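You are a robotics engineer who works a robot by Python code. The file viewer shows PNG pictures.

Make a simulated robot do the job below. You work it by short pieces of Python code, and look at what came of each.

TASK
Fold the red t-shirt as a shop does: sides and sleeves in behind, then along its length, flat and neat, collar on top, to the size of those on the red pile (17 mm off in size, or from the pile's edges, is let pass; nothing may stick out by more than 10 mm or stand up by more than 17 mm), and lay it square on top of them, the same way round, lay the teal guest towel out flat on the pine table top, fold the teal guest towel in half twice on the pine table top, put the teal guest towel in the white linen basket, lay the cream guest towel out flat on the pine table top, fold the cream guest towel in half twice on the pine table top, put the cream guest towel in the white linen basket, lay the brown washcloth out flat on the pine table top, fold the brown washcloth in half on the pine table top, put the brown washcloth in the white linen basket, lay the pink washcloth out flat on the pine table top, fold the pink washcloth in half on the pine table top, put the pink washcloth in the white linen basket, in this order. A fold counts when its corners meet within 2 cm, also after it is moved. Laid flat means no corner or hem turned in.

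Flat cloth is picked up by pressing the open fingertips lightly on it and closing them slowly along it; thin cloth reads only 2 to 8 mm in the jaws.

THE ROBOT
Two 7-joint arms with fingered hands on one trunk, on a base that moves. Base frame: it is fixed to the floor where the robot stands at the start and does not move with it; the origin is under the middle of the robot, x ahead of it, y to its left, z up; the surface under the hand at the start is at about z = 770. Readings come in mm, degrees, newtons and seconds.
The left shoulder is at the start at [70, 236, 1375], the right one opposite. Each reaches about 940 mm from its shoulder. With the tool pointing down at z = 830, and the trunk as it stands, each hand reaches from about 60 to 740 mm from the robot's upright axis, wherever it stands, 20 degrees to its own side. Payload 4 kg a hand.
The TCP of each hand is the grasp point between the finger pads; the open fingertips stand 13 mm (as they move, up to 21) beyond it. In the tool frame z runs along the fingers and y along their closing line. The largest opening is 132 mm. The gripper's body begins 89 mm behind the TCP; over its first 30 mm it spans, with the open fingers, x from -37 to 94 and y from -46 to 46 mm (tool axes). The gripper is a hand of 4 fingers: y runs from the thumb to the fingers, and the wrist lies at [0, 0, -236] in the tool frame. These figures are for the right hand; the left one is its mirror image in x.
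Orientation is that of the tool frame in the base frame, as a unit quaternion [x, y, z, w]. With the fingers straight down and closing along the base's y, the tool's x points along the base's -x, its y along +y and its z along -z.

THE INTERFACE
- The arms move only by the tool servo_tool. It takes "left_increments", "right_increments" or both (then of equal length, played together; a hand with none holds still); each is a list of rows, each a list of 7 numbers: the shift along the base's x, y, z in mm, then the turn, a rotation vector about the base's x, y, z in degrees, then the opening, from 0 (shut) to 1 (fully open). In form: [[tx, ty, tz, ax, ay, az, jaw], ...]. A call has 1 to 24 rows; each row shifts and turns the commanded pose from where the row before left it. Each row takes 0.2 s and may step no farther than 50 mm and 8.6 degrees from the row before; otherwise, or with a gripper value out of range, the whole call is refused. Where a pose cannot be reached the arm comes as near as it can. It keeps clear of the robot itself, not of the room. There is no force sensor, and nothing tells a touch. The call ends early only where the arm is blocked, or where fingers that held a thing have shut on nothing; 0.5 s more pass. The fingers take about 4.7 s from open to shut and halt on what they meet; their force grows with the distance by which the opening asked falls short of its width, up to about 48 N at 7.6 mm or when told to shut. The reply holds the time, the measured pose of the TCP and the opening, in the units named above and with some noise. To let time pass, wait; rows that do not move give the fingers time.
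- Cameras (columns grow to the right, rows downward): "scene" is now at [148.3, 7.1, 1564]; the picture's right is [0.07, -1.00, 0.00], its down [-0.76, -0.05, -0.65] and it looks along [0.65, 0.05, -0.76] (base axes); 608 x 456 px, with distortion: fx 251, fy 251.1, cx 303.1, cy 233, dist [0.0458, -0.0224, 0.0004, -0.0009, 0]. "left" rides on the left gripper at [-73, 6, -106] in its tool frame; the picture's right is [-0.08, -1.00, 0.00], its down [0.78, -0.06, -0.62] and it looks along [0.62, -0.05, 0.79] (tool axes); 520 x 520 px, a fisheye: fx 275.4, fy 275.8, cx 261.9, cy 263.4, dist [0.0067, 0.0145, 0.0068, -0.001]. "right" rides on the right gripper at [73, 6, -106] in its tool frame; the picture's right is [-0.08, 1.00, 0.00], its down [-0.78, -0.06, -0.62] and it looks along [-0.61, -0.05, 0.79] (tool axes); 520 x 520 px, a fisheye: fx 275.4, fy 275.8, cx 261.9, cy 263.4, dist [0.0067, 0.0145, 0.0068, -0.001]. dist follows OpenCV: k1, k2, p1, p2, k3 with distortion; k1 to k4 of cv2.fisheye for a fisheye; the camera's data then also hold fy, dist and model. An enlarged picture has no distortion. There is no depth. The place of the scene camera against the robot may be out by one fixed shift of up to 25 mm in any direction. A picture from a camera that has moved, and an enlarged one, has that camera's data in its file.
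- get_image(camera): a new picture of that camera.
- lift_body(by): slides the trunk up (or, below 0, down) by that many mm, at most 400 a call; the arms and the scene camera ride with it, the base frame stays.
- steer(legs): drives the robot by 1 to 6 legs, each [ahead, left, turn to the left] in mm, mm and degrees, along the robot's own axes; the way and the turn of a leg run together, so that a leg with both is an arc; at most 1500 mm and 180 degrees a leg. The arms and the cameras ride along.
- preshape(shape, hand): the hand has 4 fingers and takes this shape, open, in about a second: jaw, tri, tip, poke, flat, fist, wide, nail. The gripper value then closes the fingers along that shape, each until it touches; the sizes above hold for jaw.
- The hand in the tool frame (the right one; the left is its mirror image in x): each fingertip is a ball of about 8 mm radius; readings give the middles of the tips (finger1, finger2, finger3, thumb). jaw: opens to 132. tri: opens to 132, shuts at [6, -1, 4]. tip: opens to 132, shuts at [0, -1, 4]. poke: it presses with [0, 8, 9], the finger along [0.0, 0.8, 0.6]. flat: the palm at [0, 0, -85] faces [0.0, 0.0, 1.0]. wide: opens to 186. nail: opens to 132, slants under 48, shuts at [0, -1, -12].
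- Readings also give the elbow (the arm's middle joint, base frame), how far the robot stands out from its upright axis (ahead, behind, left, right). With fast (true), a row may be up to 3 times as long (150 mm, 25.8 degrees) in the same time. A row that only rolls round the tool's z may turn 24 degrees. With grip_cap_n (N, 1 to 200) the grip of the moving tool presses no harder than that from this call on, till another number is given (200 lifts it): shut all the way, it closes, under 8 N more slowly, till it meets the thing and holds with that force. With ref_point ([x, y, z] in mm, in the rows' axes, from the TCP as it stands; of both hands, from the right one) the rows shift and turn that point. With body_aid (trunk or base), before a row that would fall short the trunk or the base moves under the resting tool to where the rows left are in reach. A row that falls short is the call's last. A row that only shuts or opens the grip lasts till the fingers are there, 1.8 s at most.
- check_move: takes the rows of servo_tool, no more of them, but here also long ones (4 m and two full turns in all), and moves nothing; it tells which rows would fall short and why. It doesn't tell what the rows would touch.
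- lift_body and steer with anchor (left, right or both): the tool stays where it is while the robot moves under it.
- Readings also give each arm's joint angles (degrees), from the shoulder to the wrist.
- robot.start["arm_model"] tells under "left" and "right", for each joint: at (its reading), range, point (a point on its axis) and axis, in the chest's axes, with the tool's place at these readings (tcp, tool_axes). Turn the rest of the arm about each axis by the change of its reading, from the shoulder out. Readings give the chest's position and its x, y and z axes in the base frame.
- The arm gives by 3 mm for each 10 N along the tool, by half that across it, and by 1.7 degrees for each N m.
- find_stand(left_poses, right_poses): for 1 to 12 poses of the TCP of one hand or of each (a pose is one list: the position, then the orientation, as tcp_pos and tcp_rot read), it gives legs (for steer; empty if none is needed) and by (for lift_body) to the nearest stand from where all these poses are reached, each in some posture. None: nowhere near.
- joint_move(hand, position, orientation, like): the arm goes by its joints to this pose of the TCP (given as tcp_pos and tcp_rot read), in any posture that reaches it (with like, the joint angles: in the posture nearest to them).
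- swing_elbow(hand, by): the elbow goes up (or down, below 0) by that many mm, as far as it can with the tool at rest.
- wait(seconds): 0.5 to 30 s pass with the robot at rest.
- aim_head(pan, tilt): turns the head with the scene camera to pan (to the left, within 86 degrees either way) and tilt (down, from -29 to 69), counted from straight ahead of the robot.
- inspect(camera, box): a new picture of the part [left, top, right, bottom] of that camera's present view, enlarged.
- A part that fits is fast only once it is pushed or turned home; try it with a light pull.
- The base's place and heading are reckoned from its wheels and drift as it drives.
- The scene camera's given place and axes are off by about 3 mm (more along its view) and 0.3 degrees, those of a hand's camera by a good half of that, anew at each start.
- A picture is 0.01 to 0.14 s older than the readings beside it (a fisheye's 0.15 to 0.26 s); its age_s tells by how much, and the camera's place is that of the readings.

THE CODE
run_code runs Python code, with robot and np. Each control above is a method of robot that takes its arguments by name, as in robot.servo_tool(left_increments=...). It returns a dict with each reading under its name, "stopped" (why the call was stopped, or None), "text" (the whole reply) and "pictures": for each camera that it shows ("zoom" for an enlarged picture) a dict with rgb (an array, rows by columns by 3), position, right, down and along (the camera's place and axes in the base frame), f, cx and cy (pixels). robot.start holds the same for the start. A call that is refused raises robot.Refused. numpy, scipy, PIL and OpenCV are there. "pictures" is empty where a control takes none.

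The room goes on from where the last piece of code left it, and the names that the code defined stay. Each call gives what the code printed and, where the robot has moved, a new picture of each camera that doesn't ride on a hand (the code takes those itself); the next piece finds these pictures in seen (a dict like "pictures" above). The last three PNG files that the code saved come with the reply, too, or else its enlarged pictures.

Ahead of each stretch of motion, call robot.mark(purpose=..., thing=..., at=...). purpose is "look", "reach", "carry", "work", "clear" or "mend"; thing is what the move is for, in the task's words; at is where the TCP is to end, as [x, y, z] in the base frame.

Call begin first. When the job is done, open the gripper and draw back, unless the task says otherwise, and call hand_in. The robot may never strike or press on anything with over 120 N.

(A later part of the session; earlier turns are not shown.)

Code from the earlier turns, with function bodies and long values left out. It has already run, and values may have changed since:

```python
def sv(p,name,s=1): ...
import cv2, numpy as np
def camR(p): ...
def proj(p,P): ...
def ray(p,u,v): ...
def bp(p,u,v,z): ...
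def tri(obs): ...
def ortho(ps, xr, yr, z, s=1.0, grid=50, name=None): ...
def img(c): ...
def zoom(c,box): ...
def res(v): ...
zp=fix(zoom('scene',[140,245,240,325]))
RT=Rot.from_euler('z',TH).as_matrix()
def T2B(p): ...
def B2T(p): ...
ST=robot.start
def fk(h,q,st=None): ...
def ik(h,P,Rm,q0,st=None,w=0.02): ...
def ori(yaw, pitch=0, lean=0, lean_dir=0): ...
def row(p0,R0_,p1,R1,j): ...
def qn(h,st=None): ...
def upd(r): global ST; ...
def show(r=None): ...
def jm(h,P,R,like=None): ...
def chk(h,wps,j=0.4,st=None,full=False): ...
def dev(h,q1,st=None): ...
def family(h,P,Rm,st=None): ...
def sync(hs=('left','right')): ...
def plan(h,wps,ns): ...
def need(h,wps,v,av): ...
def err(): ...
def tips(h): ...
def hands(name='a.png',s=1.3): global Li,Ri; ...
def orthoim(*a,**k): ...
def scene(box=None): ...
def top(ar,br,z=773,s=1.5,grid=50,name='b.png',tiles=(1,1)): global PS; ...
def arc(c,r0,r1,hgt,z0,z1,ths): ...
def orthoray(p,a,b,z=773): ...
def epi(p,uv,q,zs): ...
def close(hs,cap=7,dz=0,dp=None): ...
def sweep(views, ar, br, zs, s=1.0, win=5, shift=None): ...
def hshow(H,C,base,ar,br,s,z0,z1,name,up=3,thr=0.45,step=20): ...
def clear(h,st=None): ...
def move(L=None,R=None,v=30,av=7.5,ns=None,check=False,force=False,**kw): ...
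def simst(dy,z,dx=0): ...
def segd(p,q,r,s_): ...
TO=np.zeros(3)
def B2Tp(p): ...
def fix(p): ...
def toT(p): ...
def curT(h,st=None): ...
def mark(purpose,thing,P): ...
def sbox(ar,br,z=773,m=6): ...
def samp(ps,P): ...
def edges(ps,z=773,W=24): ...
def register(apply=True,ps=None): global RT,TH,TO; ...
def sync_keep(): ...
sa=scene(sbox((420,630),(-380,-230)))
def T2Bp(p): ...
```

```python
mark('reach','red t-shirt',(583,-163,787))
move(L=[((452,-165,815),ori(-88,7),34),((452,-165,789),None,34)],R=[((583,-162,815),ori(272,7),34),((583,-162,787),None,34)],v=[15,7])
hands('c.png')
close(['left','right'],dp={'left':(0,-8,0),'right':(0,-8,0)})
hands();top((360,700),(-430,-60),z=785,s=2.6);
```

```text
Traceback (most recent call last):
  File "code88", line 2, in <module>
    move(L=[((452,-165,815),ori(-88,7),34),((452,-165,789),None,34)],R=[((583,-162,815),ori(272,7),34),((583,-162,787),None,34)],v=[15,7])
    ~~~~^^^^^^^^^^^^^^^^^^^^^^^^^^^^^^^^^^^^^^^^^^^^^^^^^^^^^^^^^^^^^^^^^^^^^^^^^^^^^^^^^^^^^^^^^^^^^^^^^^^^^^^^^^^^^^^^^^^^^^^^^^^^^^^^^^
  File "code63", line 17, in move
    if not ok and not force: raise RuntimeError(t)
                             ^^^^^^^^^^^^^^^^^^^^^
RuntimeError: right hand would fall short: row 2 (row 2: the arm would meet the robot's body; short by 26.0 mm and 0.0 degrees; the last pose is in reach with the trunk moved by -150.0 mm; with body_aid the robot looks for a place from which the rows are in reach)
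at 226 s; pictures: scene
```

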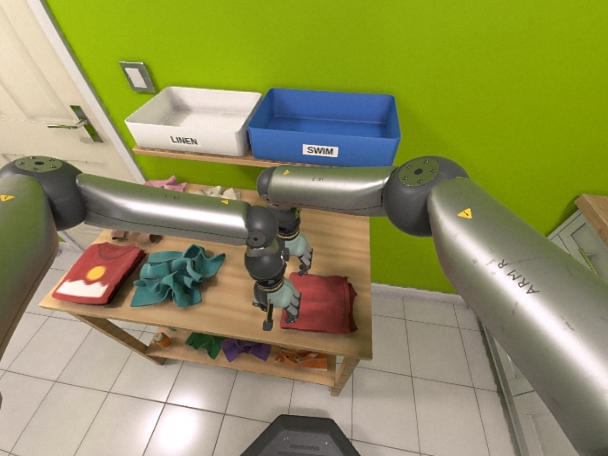

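```python
mark('reach','red t-shirt',(583,-163,787))
r=upd(robot.steer(legs=[[0,130,0]],anchor='both'));sync_keep();show()
move(L=[((452,-165,815),ori(-88,7),34),((452,-165,789),None,34)],R=[((583,-162,815),ori(272,7),34),((583,-162,787),None,34)],v=[15,7])
hands('c.png')
close(['left','right'],dp={'left':(0,-8,0),'right':(0,-8,0)})
hands();top((360,700),(-430,-60),z=785,s=2.6);
```

```text
t 229.3 stopped None base [-0.2, -149.1, 0.8] chest [3.9, -146.2, 1313.1]
left T [ 445.4 -153.   860.4] y [0.04, -1.0, 0.05] z [0.0, -0.05, -1.0] w 34.0 q [82.7, 5.2, -106.6, 94.2, -70.3, -8.5, 85.3] elb [ 401.5  128.7 1260. ]
right T [ 581.6 -163.1  865.9] y [0.03, -1.0, 0.05] z [-0.0, -0.05, -1.0] w 34.8 q [91.6, 8.8, -119.4, 75.8, -64.9, 7.4, -108.3] elb [ 451.1 -367.8 1308. ]
left T [ 451.9 -165.4  790.6] err [-0.1 -0.4  1.6] ang 0.3 w 34.4 q [78, 4, -114, 86, -58, -10, 78]
right T [ 582.6 -161.6  788.5] err [-0.4  0.4  1.5] ang 0.1 w 33.3 q [83, 1, -125, 62, -62, 7, -112]
left T [ 452.3 -174.5  792.2] err [ 0.3 -1.5  3.2] ang 0.6 w 2.2 q [77, 3, -113, 86, -58, -10, 78]
right T [ 582.5 -170.3  787.8] err [-0.5 -0.3  0.8] ang 0.1 w 18.5 q [83, 2, -125, 63, -62, 6, -112]
left w 3.0 [[-22.5, 6.1, 6.2], [0.5, 13.0, 5.6], [23.0, 11.0, 5.4], [-0.8, -12.1, 4.8]]
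right w 13.3 [[22.9, 10.7, 4.2], [-0.6, 15.8, 6.0], [-22.5, 15.2, 4.9], [0.0, -10.8, 2.3]]
at 238 s; pictures: scene, c.png, a.png, b.png
```

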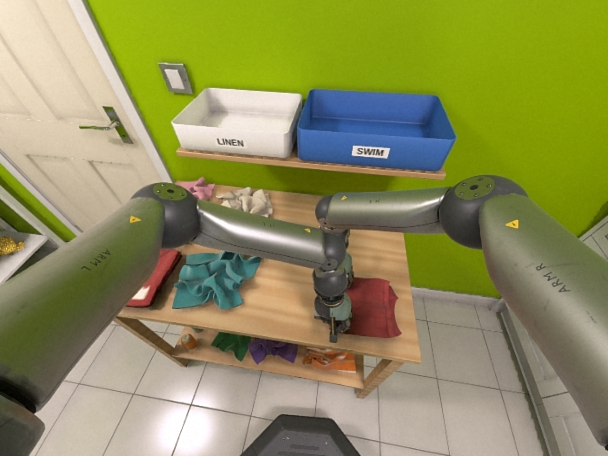

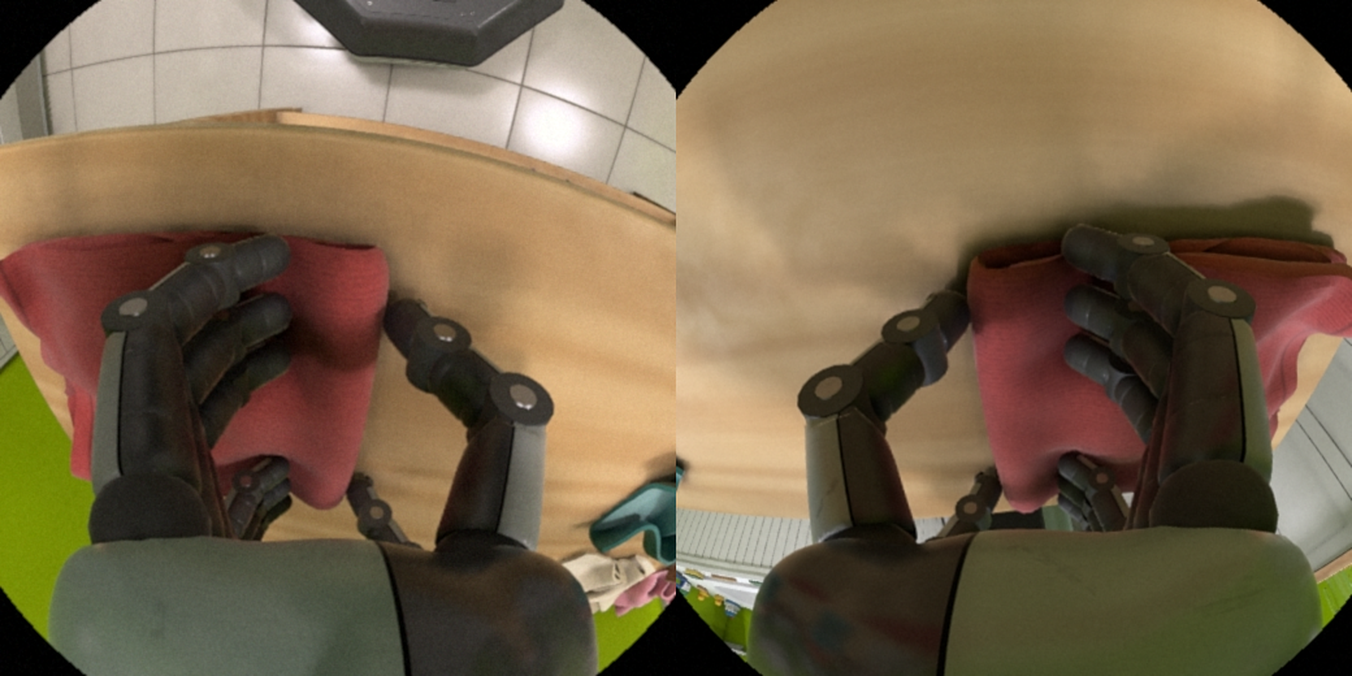

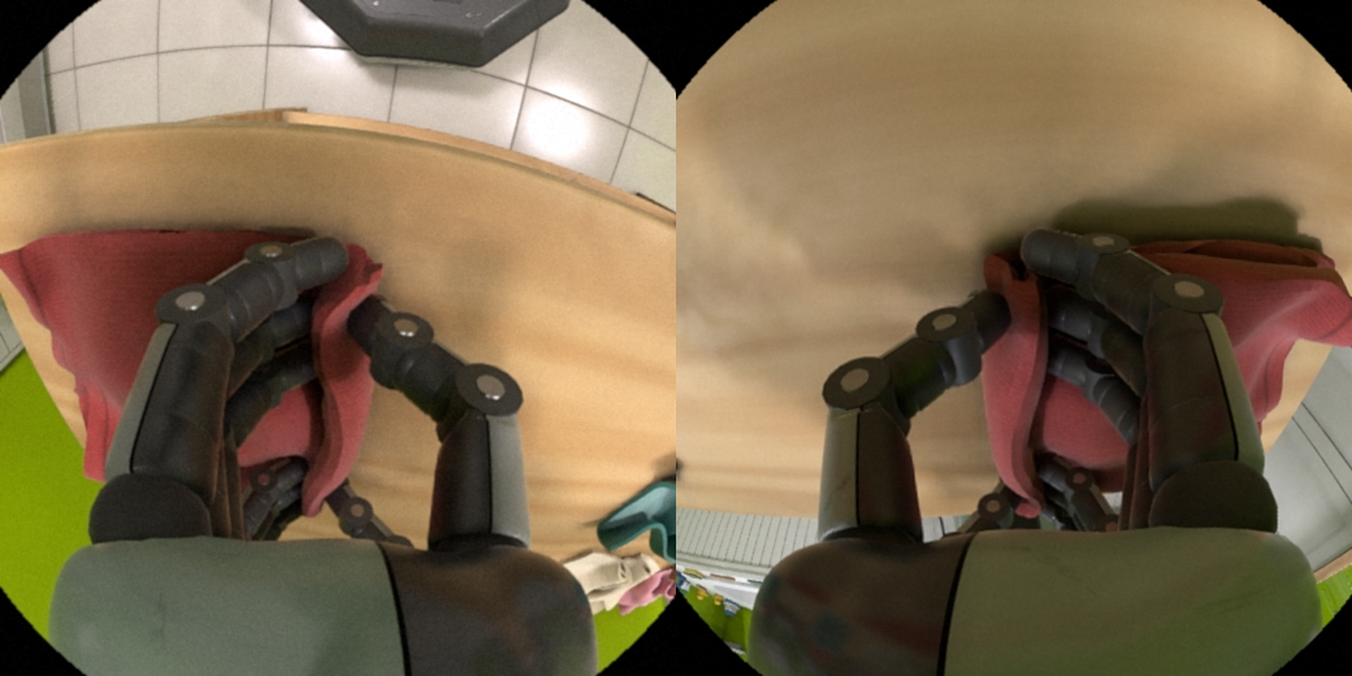

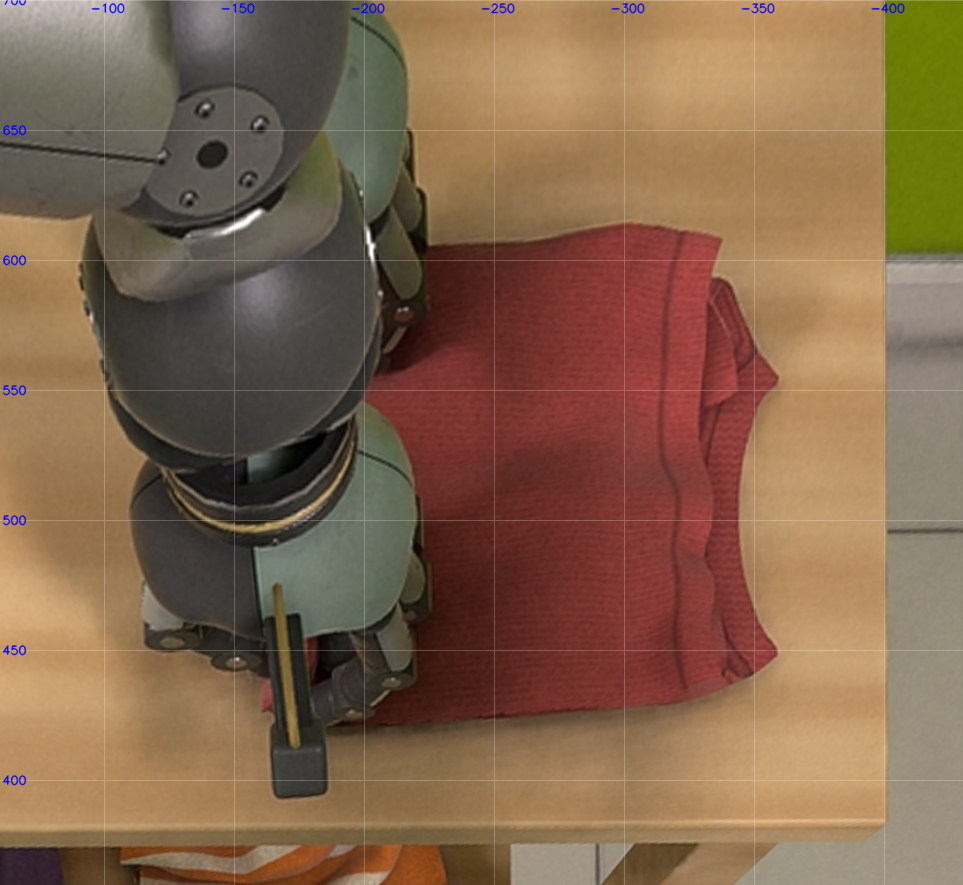

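```python
def form(seq,half,w=0):
    Lw=[];Rw=[]
    for c,yaw,pt in seq:
        n=np.array([np.cos(np.radians(yaw-90)),np.sin(np.radians(yaw-90)),0]);c=np.array(c,float)
        Lw.append((c+half*n,ori(yaw,pt),w));Rw.append((c-half*n,ori(yaw,pt),w))
    return dict(L=Lw,R=Rw)
mark('carry','red t-shirt',(583,-235,1010))
move(**form([((517.5,-176,806),-88,6),((517.5,-225,905),-88,2),((517.5,-240,1005),-88,0)],65.5),v=[8,16,16])
r=upd(robot.lift_body(by=62));sync_keep();show()
hands();sv(scene([280,150,480,350]),'b.png',1.5)
```

```text
left T [ 452.1 -242.8 1004.7] err [ 0.  -0.5 -0.3] ang 0.4 w 2.2 q [105, -11, -106, 88, -72, 16, 96]
right T [ 582.7 -237.9 1004.9] err [-0.3 -0.2 -0.1] ang 0.3 w 9.2 q [107, 26, -114, 93, -72, 14, -110]
t 243.6 stopped None base [-0.2, -149.0, 0.8] chest [4.2, -147.6, 1374.6]
left T [ 452.8 -242.7 1065.9] y [0.04, -1.0, -0.0] z [0.0, 0.0, -1.0] w 2.2 q [105.4, -11.1, -105.6, 88.0, -71.9, 15.3, 96.3] elb [ 391.8   29.4 1456. ]
right T [ 583.5 -238.4 1066.1] y [0.04, -1.0, 0.0] z [-0.0, -0.0, -1.0] w 9.2 q [107.1, 25.4, -114.9, 93.1, -72.0, 14.3, -110.2] elb [ 427.4 -467.3 1458. ]
at 244 s; pictures: scene, a.png, b.png
```

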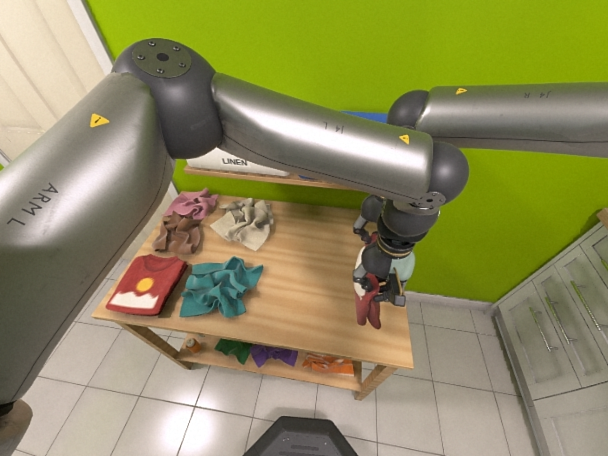

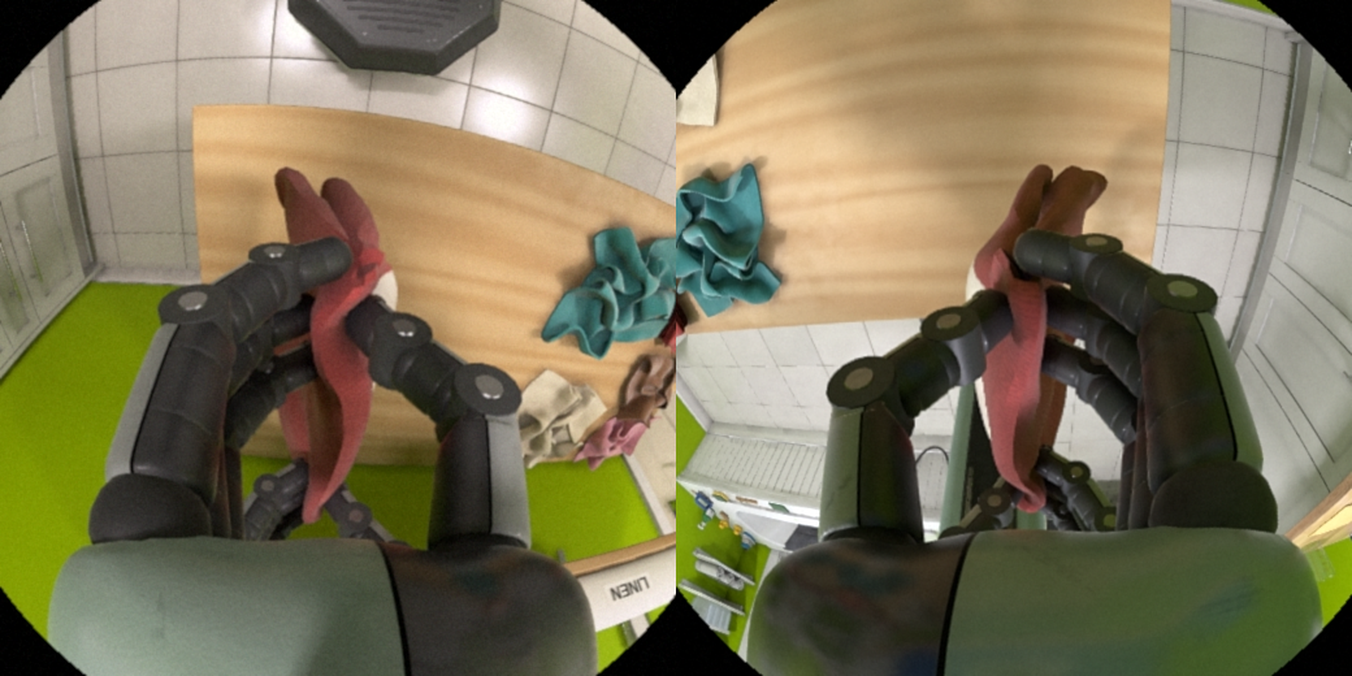

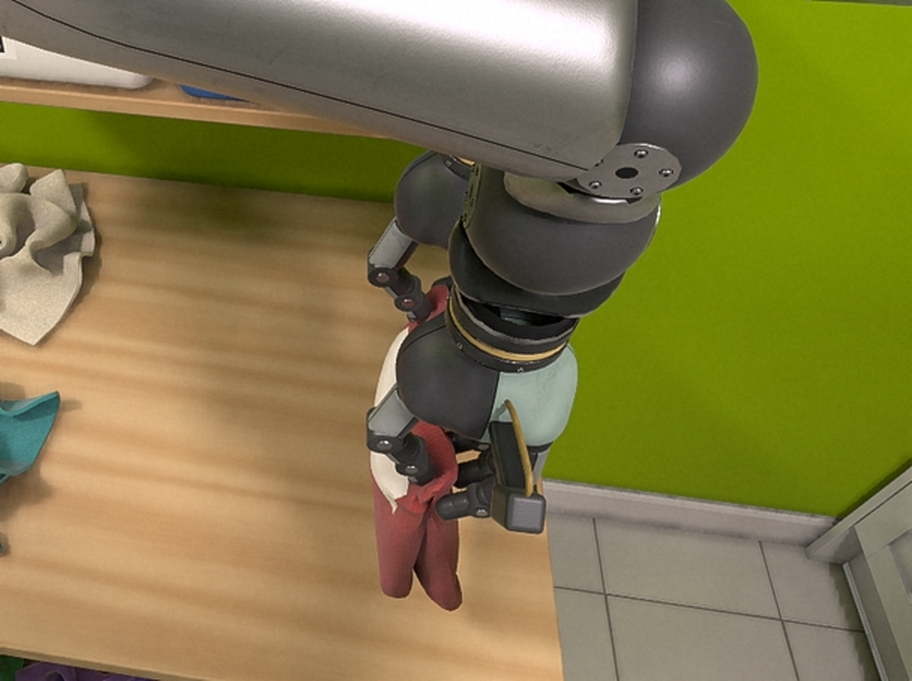

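```python
seq=[((517.5+22*s,-240+125*s,1066),-88-90*s,-18*s) for s in np.linspace(0,1,7)[1:]]
mark('carry','red t-shirt',(540,380,1066))
move(**form(seq,65.5),v=20,av=6)
r=upd(robot.steer(legs=[[15,560,-1.5]]));sync_keep();show()
register(False)
hands();top((360,760),(280,620),z=808,s=2.4,grid=20);
```

```text
left T [ 536.6  -47.7 1066.8] err [-0.6  1.8  0.8] ang 0.4 w 2.2 q [118, 12, -126, 112, -54, -2, 2]
right T [ 540.5 -178.6 1067.3] err [-1.3  1.9  1.3] ang 0.5 w 9.2 q [107, 22, -112, 114, -71, -9, 4]
t 252.1 stopped None base [12.8, 423.3, -0.9] chest [19.3, 416.9, 1375.2]
left T [ 505.4  505.2 1066.9] y [-0.95, -0.01, -0.31] z [0.31, 0.01, -0.95] w 2.2 q [118.2, 12.2, -125.9, 111.9, -54.3, -2.5, 2.4] elb [ 338.7  730.6 1522. ]
right T [ 507.6  374.  1066.6] y [-0.95, -0.01, -0.31] z [0.31, -0.0, -0.95] w 9.2 q [107.2, 21.7, -111.8, 113.7, -71.3, -9.4, 4.0] elb [ 393.9  112.2 1462.8]
edges {'R': 48, 'L': 17, 'F': 57} da,db,mrad,dw [ 1.1 14.4 15.   3.7] mad 0.45
at 253 s; pictures: scene, a.png, b.png
```

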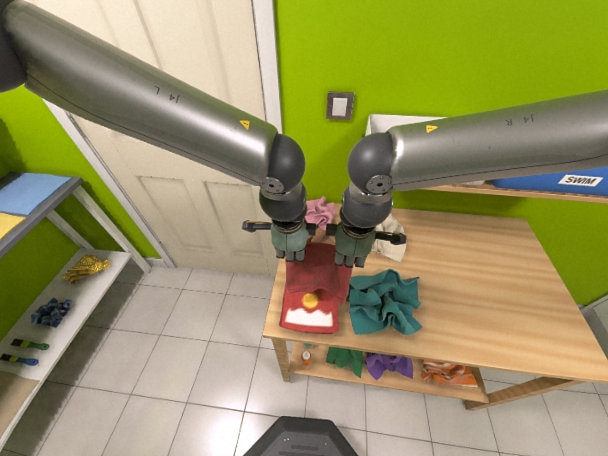

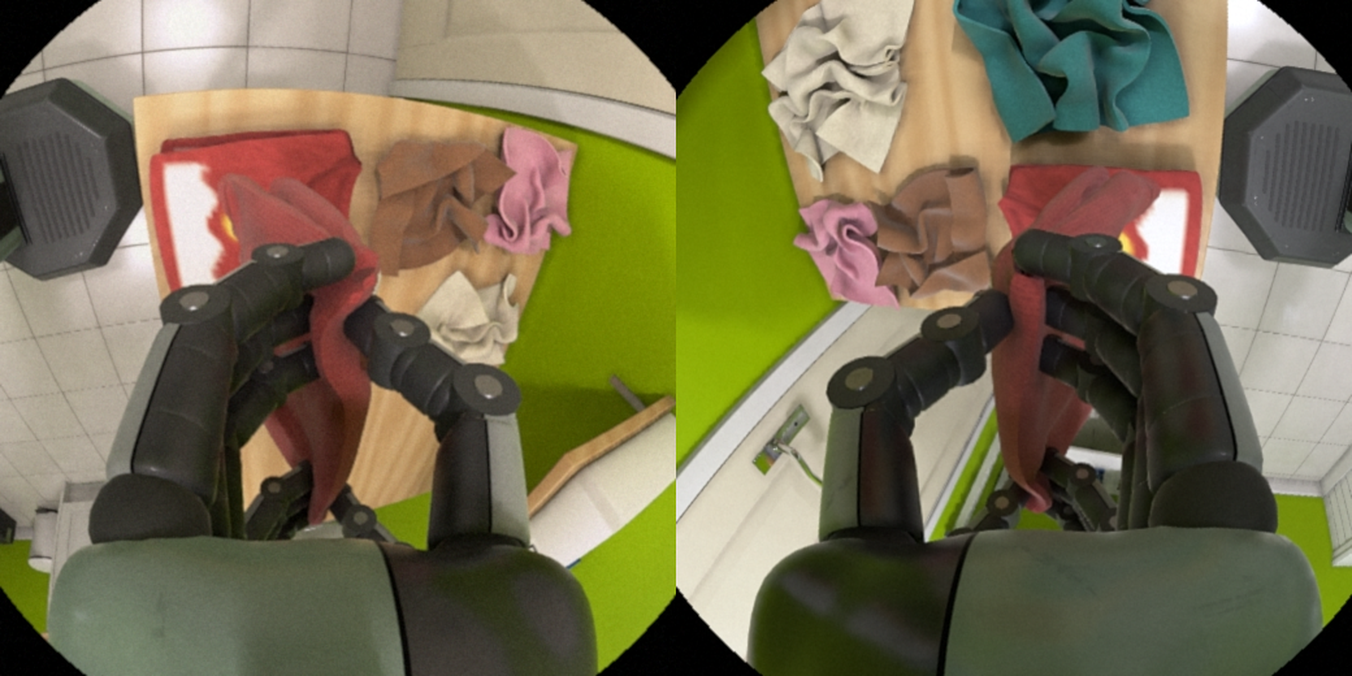

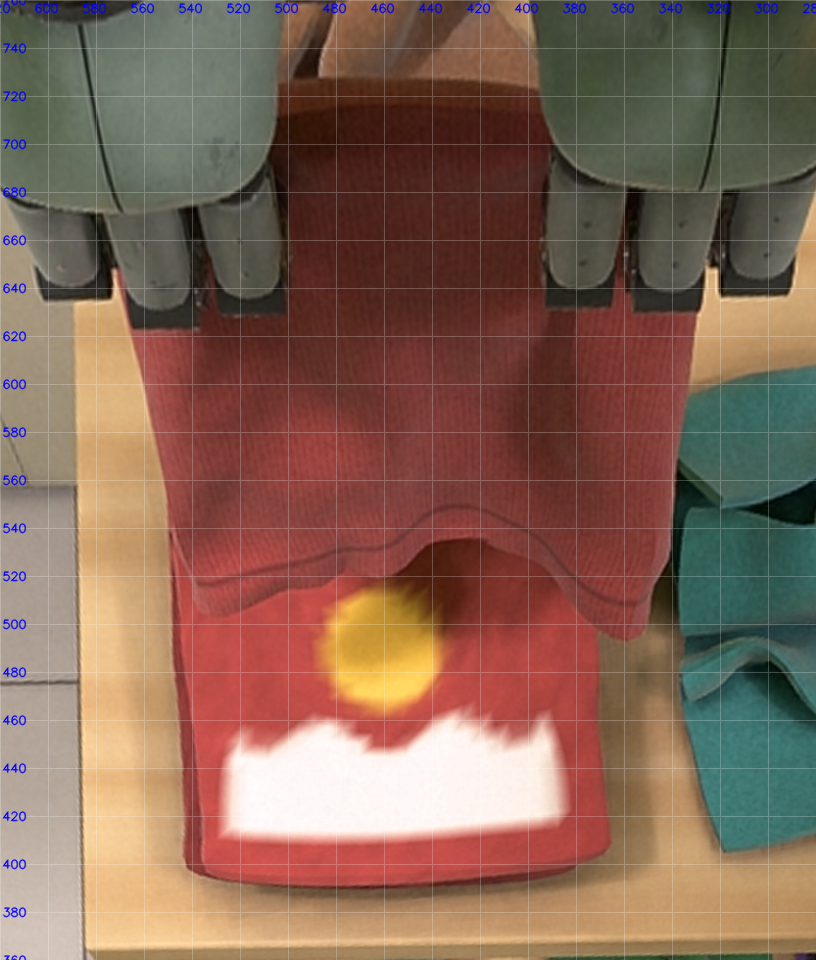

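```python
import inspect as _i
_edges=edges
def edges(ps,z=773,W=24): return [(k,p,n,d-(2.5 if k=='F' else 0)) for k,p,n,d in _edges(ps,z,W)]
register(True);register(True);show()
print(curT('left')[0],curT('right')[0])
ims=[orthoim(toT(Li),(370,680),(320,590),806,2.4,grid=20),orthoim(toT(Ri),(370,680),(320,590),806,2.4,grid=20)]
sv(np.hstack(ims),'a.png')
top((370,680),(320,590),z=806,s=2.4,grid=20);
sv(orthoim(toT(fix(zp)) if False else toT(Li),(370,680),(320,590),773,2.4,grid=20),'c.png')
```

```text
edges {'R': 48, 'L': 17, 'F': 57} da,db,mrad,dw [-1.4 14.4 14.4  3.6] mad 0.44
edges {'R': 49, 'L': 22, 'F': 57} da,db,mrad,dw [-0.3  0.1  0.9  3.5] mad 0.4
t 252.1 stopped None base [12.8, 423.3, -0.9] chest [19.3, 416.9, 1375.2]
left T [ 514.6  492.1 1066.9] y [-0.95, 0.0, -0.31] z [0.31, 0.0, -0.95] w 2.2 q [118.2, 12.2, -125.9, 111.9, -54.3, -2.5, 2.4] elb [ 349.9  725.3 1522. ]
right T [ 514.8  360.9 1066.6] y [-0.95, 0.0, -0.31] z [0.31, -0.01, -0.95] w 9.2 q [107.2, 21.7, -111.8, 113.7, -71.3, -9.4, 4.0] elb [ 395.5  106.1 1462.8]
[ 514.6  492.1 1066.9] [ 514.8  360.9 1066.6]
at 253 s; pictures: a.png, b.png, c.png
```

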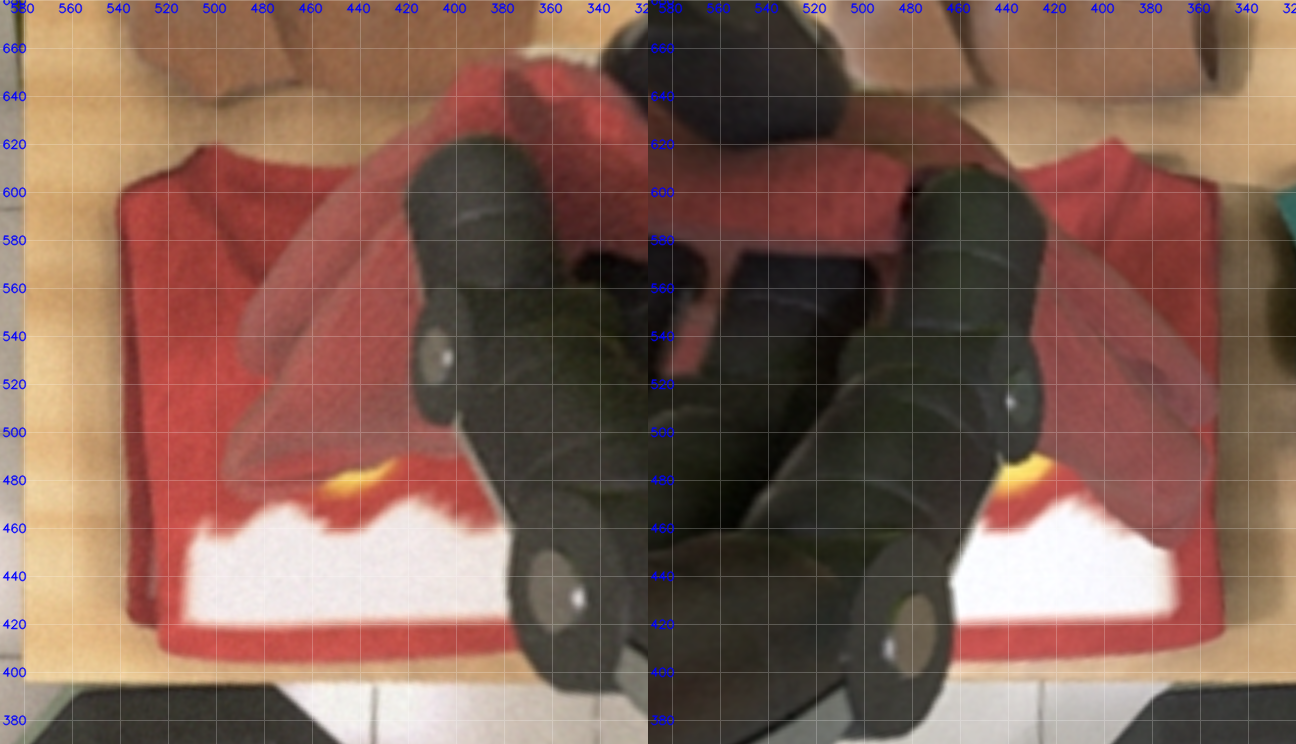

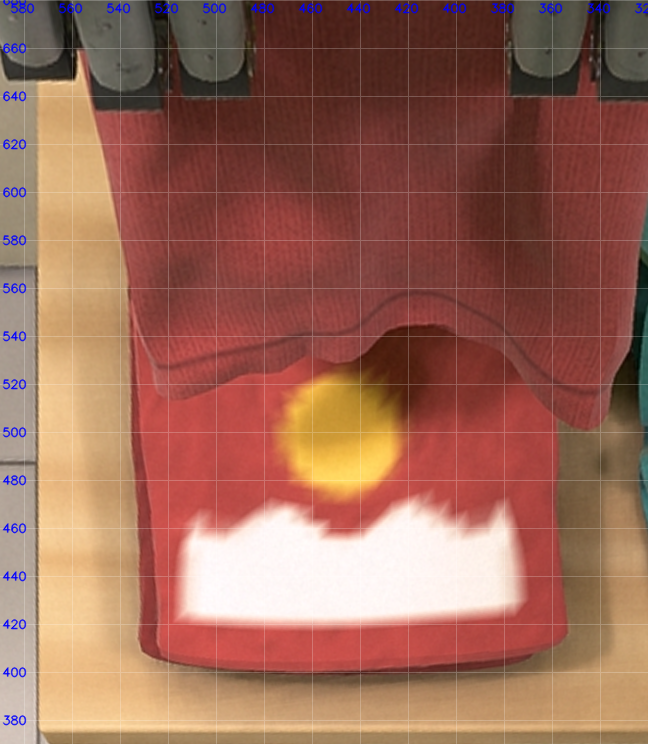

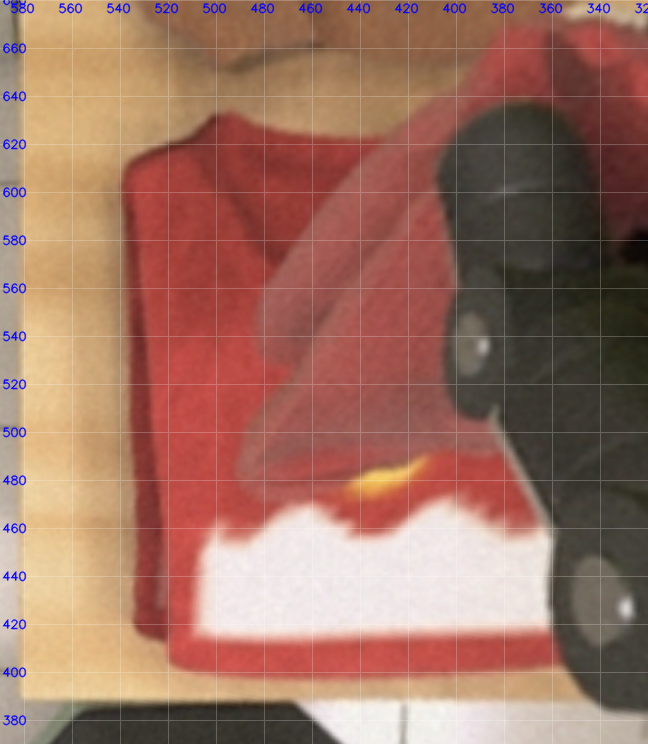

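```python
print('hemL',tri([orthoray(PS[0],514,521,806),orthoray(toT(Li),477,492,806)]))
print('hemR',tri([orthoray(PS[0],501,343,806),orthoray(toT(Ri),452,371,806)]))
print('shL',[ (z,bp(toT(Li),*proj(toT(Li),np.array([527,487,806])),z)) for z in(860,875,890)])
print('shR',[ (z,bp(toT(Ri),*proj(toT(Ri),np.array([503,354,806])),z)) for z in(860,875,890)])
ar,br=(630,860),(340,580)
H,C=sweep([[toT(Li)],[toT(Ri)]],ar,br,np.arange(770,840,1.0),win=4);hshow(H,C,[toT(Ri)],ar,br,1,770,830,'b.png',up=3)
```

```text
hemL (array([476. , 509.5, 883.8]), array([1.6, 1.6]))
hemR (array([458.1, 351.9, 893.8]), array([0.7, 0.7]))
shL [(860, array([519.4, 499. , 860. ])), (875, array([517.3, 502.3, 875. ])), (890, array([515.2, 505.6, 890. ]))]
shR [(860, array([498.9, 344.4, 860. ])), (875, array([497.8, 341.7, 875. ])), (890, array([496.6, 339.1, 890. ]))]
at 253 s; pictures: b.png
```

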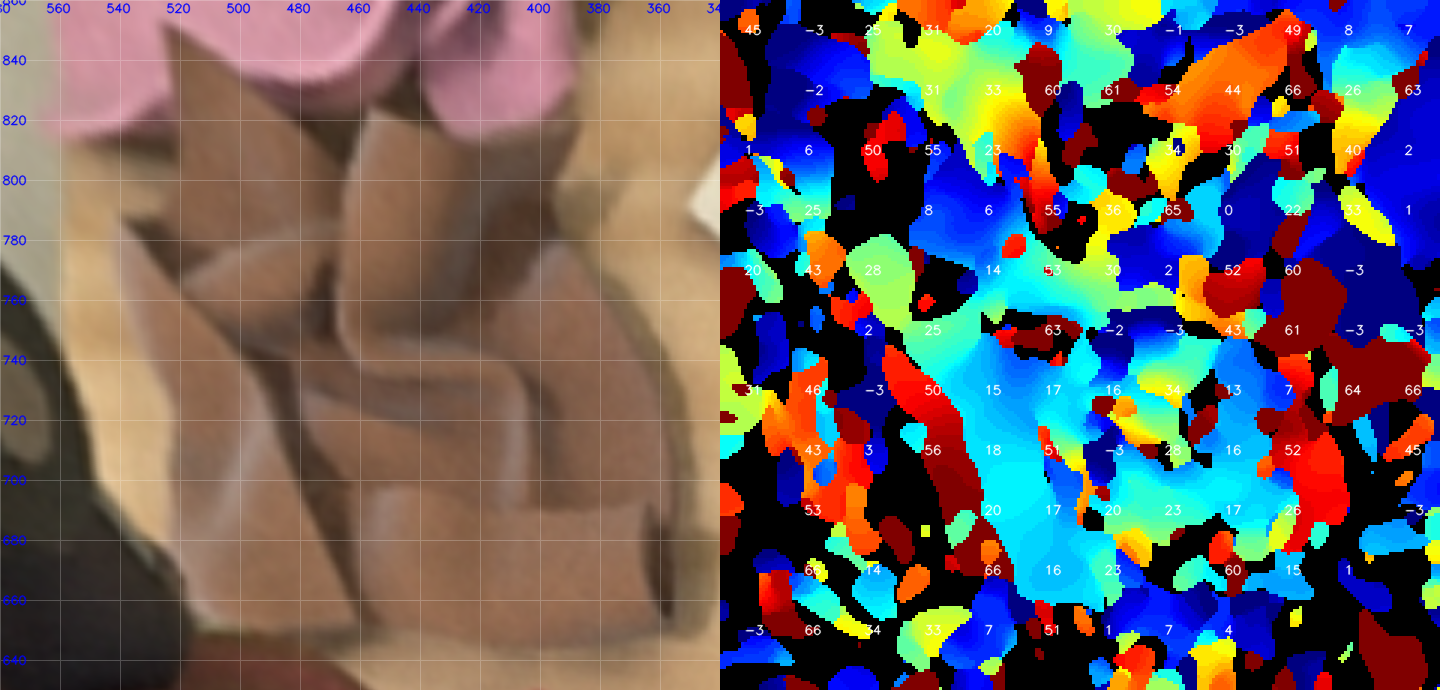

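```python
show()
S=scene()
sv(S,'a.png',2)
```

```text
t 252.1 stopped None base [12.8, 423.3, -0.9] chest [19.3, 416.9, 1375.2]
left T [ 514.6  492.1 1066.9] y [-0.95, 0.0, -0.31] z [0.31, 0.0, -0.95] w 2.2 q [118.2, 12.2, -125.9, 111.9, -54.3, -2.5, 2.4] elb [ 349.9  725.3 1522. ]
right T [ 514.8  360.9 1066.6] y [-0.95, 0.0, -0.31] z [0.31, -0.01, -0.95] w 9.2 q [107.2, 21.7, -111.8, 113.7, -71.3, -9.4, 4.0] elb [ 395.5  106.1 1462.8]
at 253 s; pictures: a.png
```

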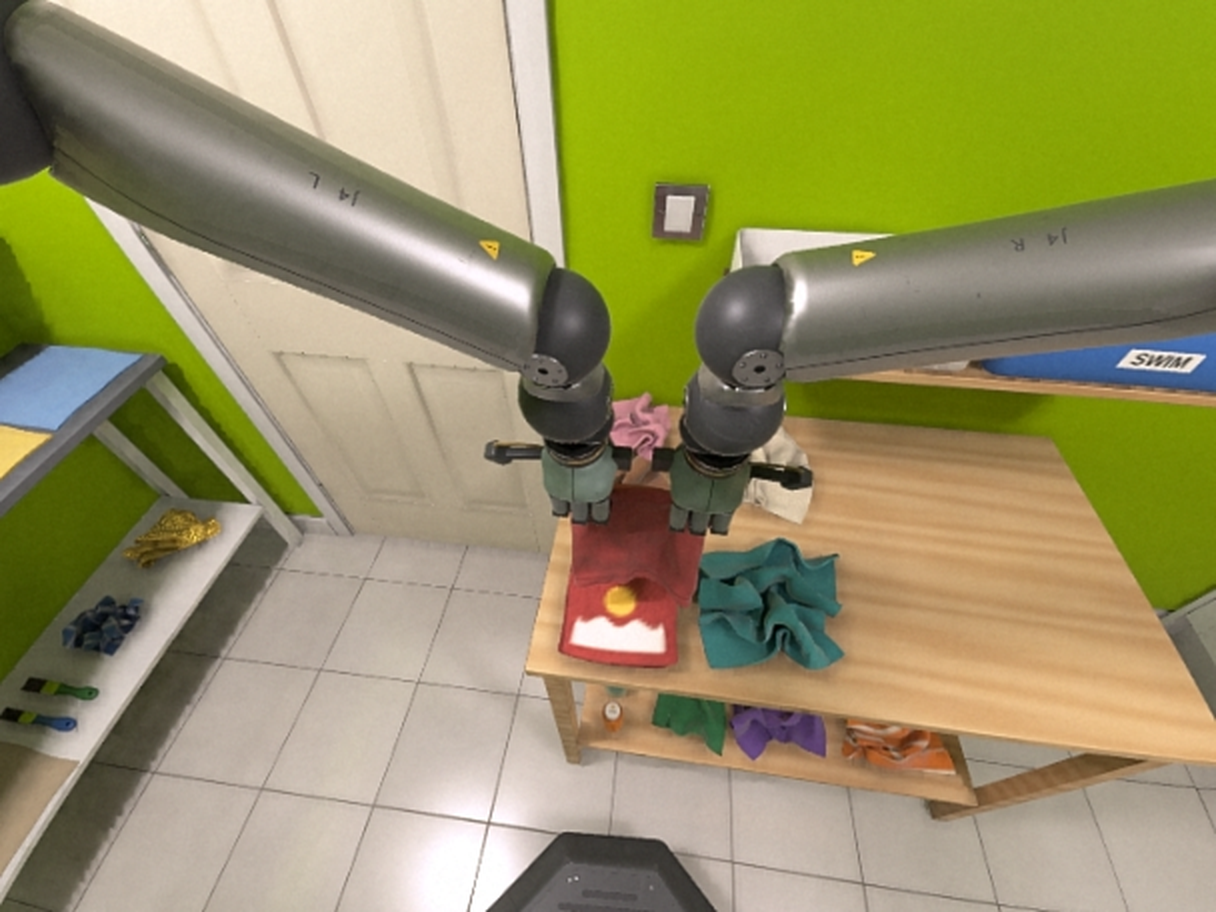

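```python
Z=scene([255,205,385,345]); sv(Z,'b.png',1.6)
hands('a.png')
```

```text
at 253 s; pictures: b.png, a.png
```

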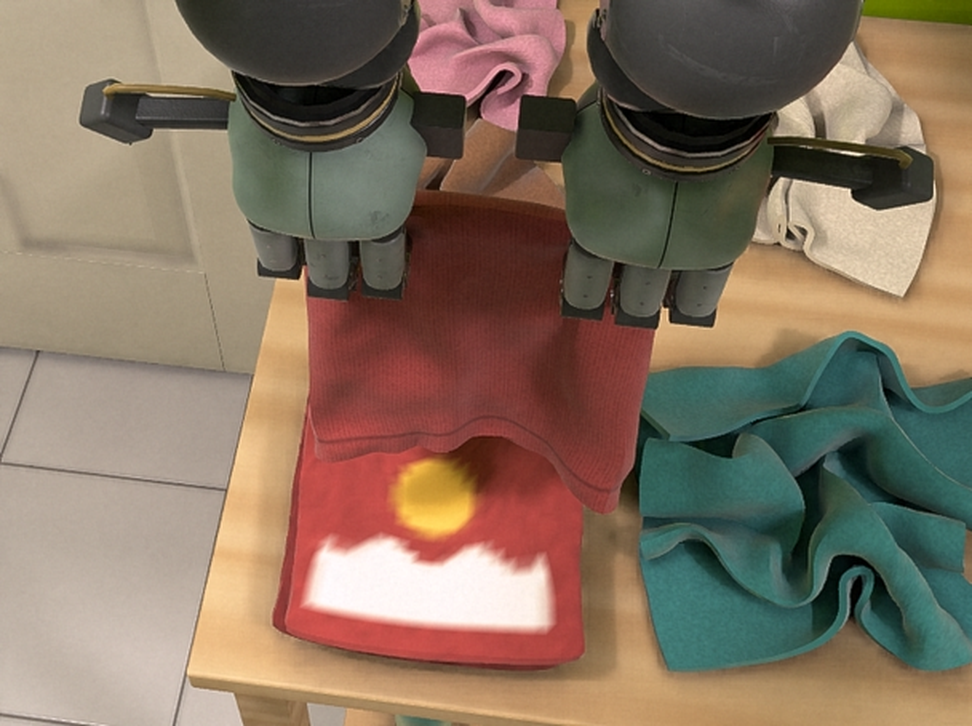

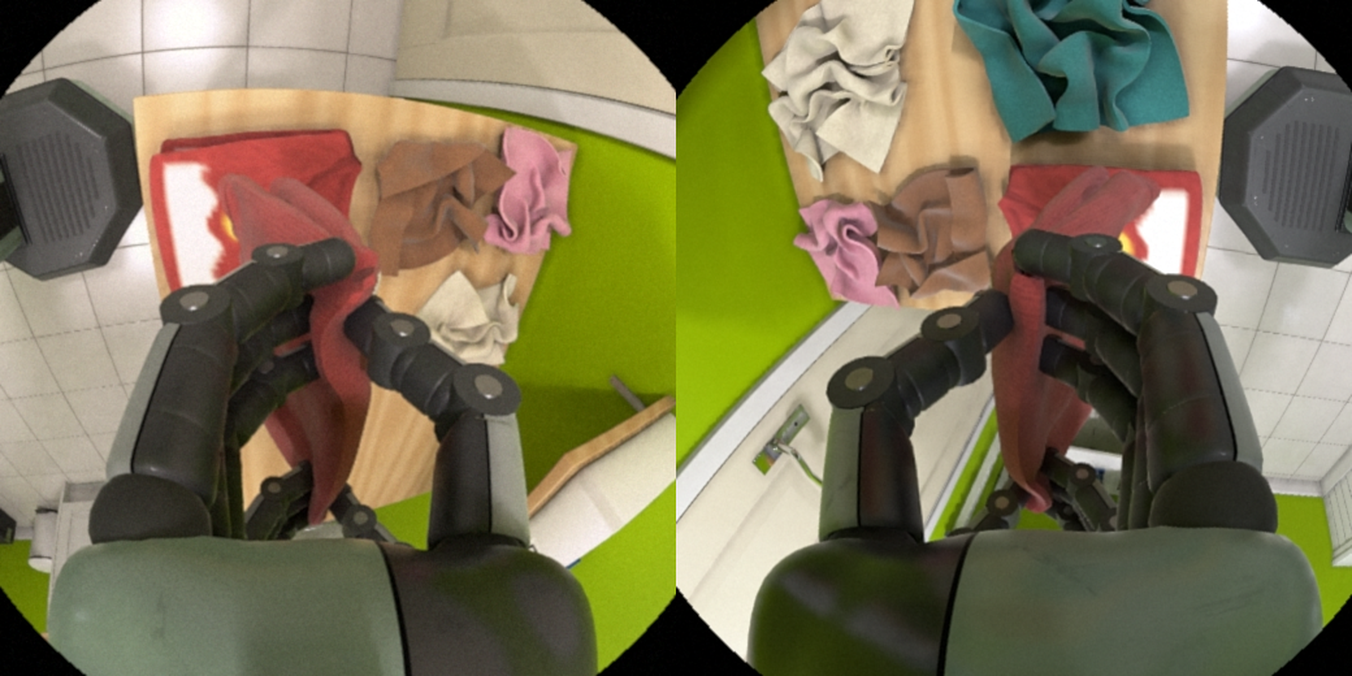

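```python
mark('carry','red t-shirt',(421,440,826))
r=move(**form([((600,440,1055),181,-24),((690,450,1022),182,-30),((692,451,1000),182,-30),((672,450,985),182,-30),((640,449,979),182,-30),((610,448,972),182,-32)],65.5),v=[28,24,14,12,12,12])
show()
hands('a.png')
Z=scene([255,185,385,345]); sv(Z,'b.png',1.4)
```

```text
left T [607.2 515.1 972.1] err [-0.5  1.7  0.1] ang 0.2 w 2.2 q [98, 14, -126, 97, -50, -28, -12]
right T [611.9 384.8 971.8] err [-0.3  2.2 -0.2] ang 0.3 w 9.2 q [95, 16, -120, 96, -55, -30, -10]
t 257.1 stopped None base [12.8, 423.7, -0.9] chest [19.6, 419.9, 1374.9]
left T [607.2 515.1 972.1] y [-0.85, -0.03, -0.53] z [0.53, 0.02, -0.85] w 2.2 q [98.5, 14.5, -125.7, 97.2, -49.5, -27.5, -11.5] elb [ 378.   741.3 1408.1]
right T [611.9 384.8 971.8] y [-0.85, -0.03, -0.53] z [0.53, 0.02, -0.85] w 9.2 q [95.0, 15.8, -120.4, 96.5, -55.3, -30.1, -10.5] elb [ 413.2  140.2 1389. ]
at 258 s; pictures: scene, a.png, b.png
```

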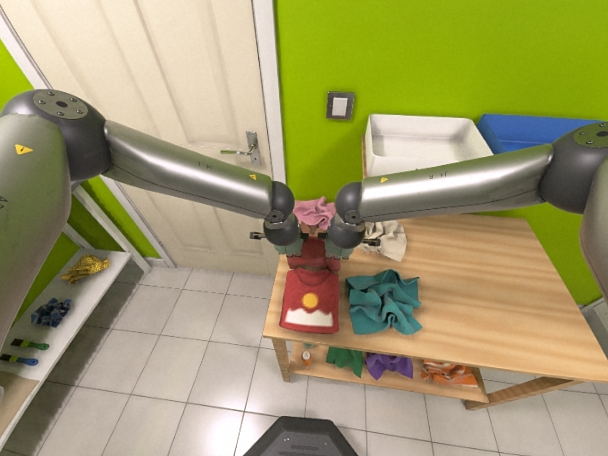

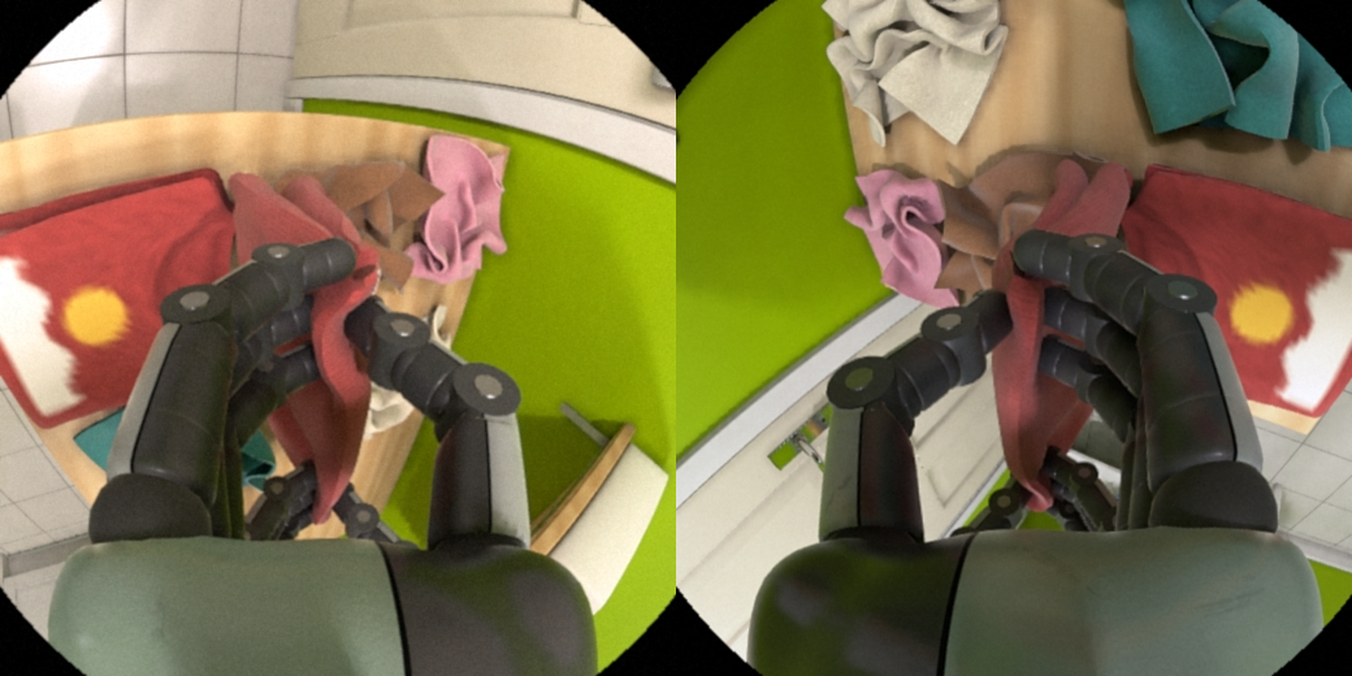

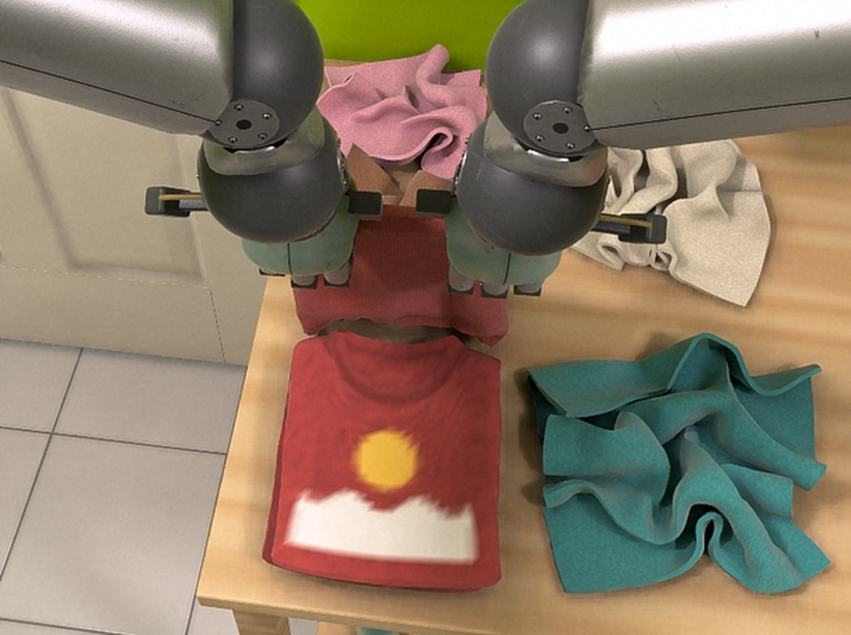

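```python
zl=toT(zoom('left',[130,100,330,260])); zr=toT(zoom('right',[230,100,430,260]))
sv(np.hstack([zl['rgb'],zr['rgb']]),'a.png',1.2)
print(zl['rgb'].shape,zr['rgb'].shape)
Z=scene([280,240,350,290]); sv(Z,'b.png',1.5);print(Z['rgb'].shape)
```

```text
(520, 520, 3) (520, 520, 3)
(454, 608, 3)
at 258 s; pictures: a.png, b.png
```

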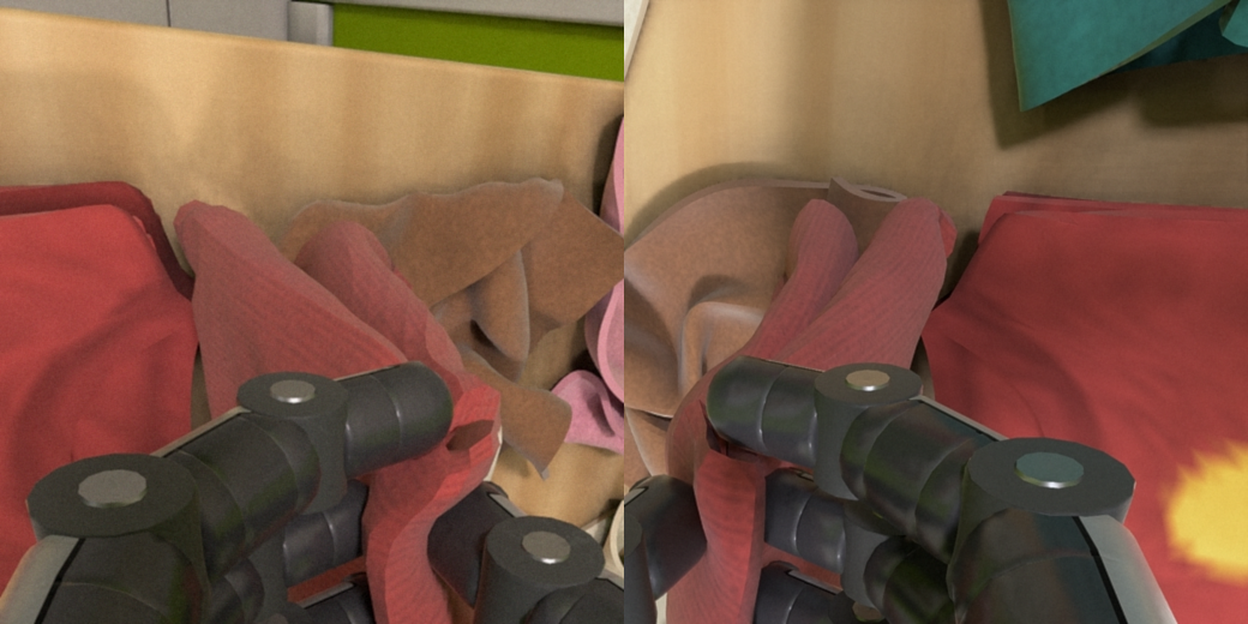

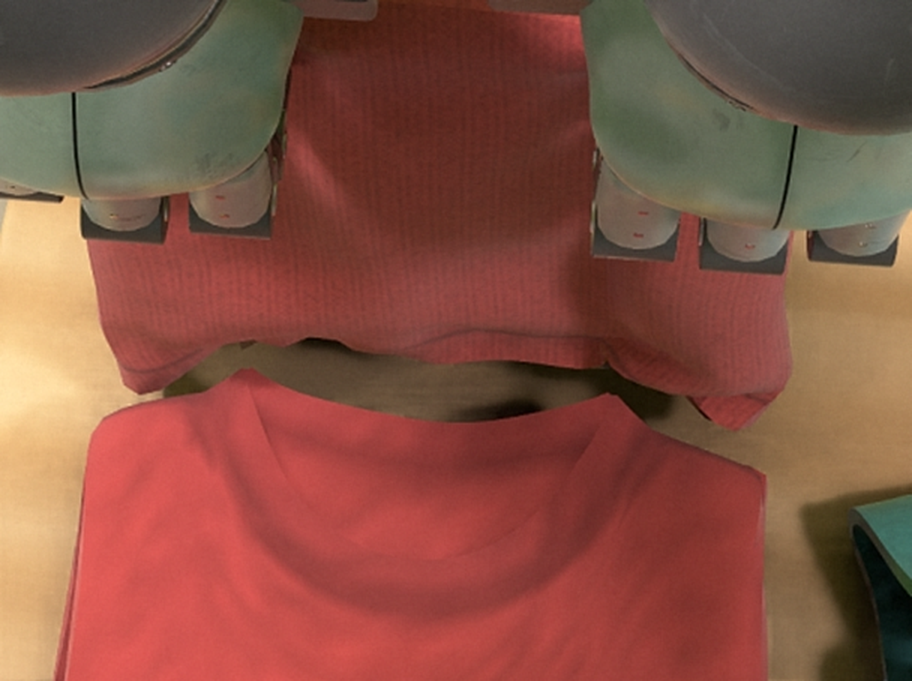

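```python
print(tri([(Z,138/1.5,392/1.5),(zl,182/1.2,208/1.2)]))
print(tri([(Z,735/1.5,430/1.5),(zr,(952-624)/1.2,222/1.2)]))
print('pile L sh',tri([(Z,98/1.5,425/1.5),(zl,118/1.2,208/1.2)]))
print('pile R sh',tri([(Z,765/1.5,476/1.5),(zr,(998-624)/1.2,212/1.2)]))
print('pile L collar',tri([(Z,245/1.5,370/1.5),(zl,192/1.2,305/1.2)]))
print('pile R collar',tri([(Z,612/1.5,394/1.5),(zr,(930-624)/1.2,312/1.2)]))
```

```text
(array([624.3, 530.7, 779.8]), array([1.5, 1.5]))
(array([623.5, 366.5, 790.9]), array([1.6, 1.6]))
pile L sh (array([597.3, 536. , 804.6]), array([1.6, 1.6]))
pile R sh (array([606. , 359.6, 799.3]), array([0.2, 0.2]))
pile L collar (array([621. , 501.6, 798.8]), array([0.7, 0.7]))
pile R collar (array([627.4, 399.1, 793. ]), array([3.6, 3.6]))
at 258 s; pictures: none, as the robot has not moved
```

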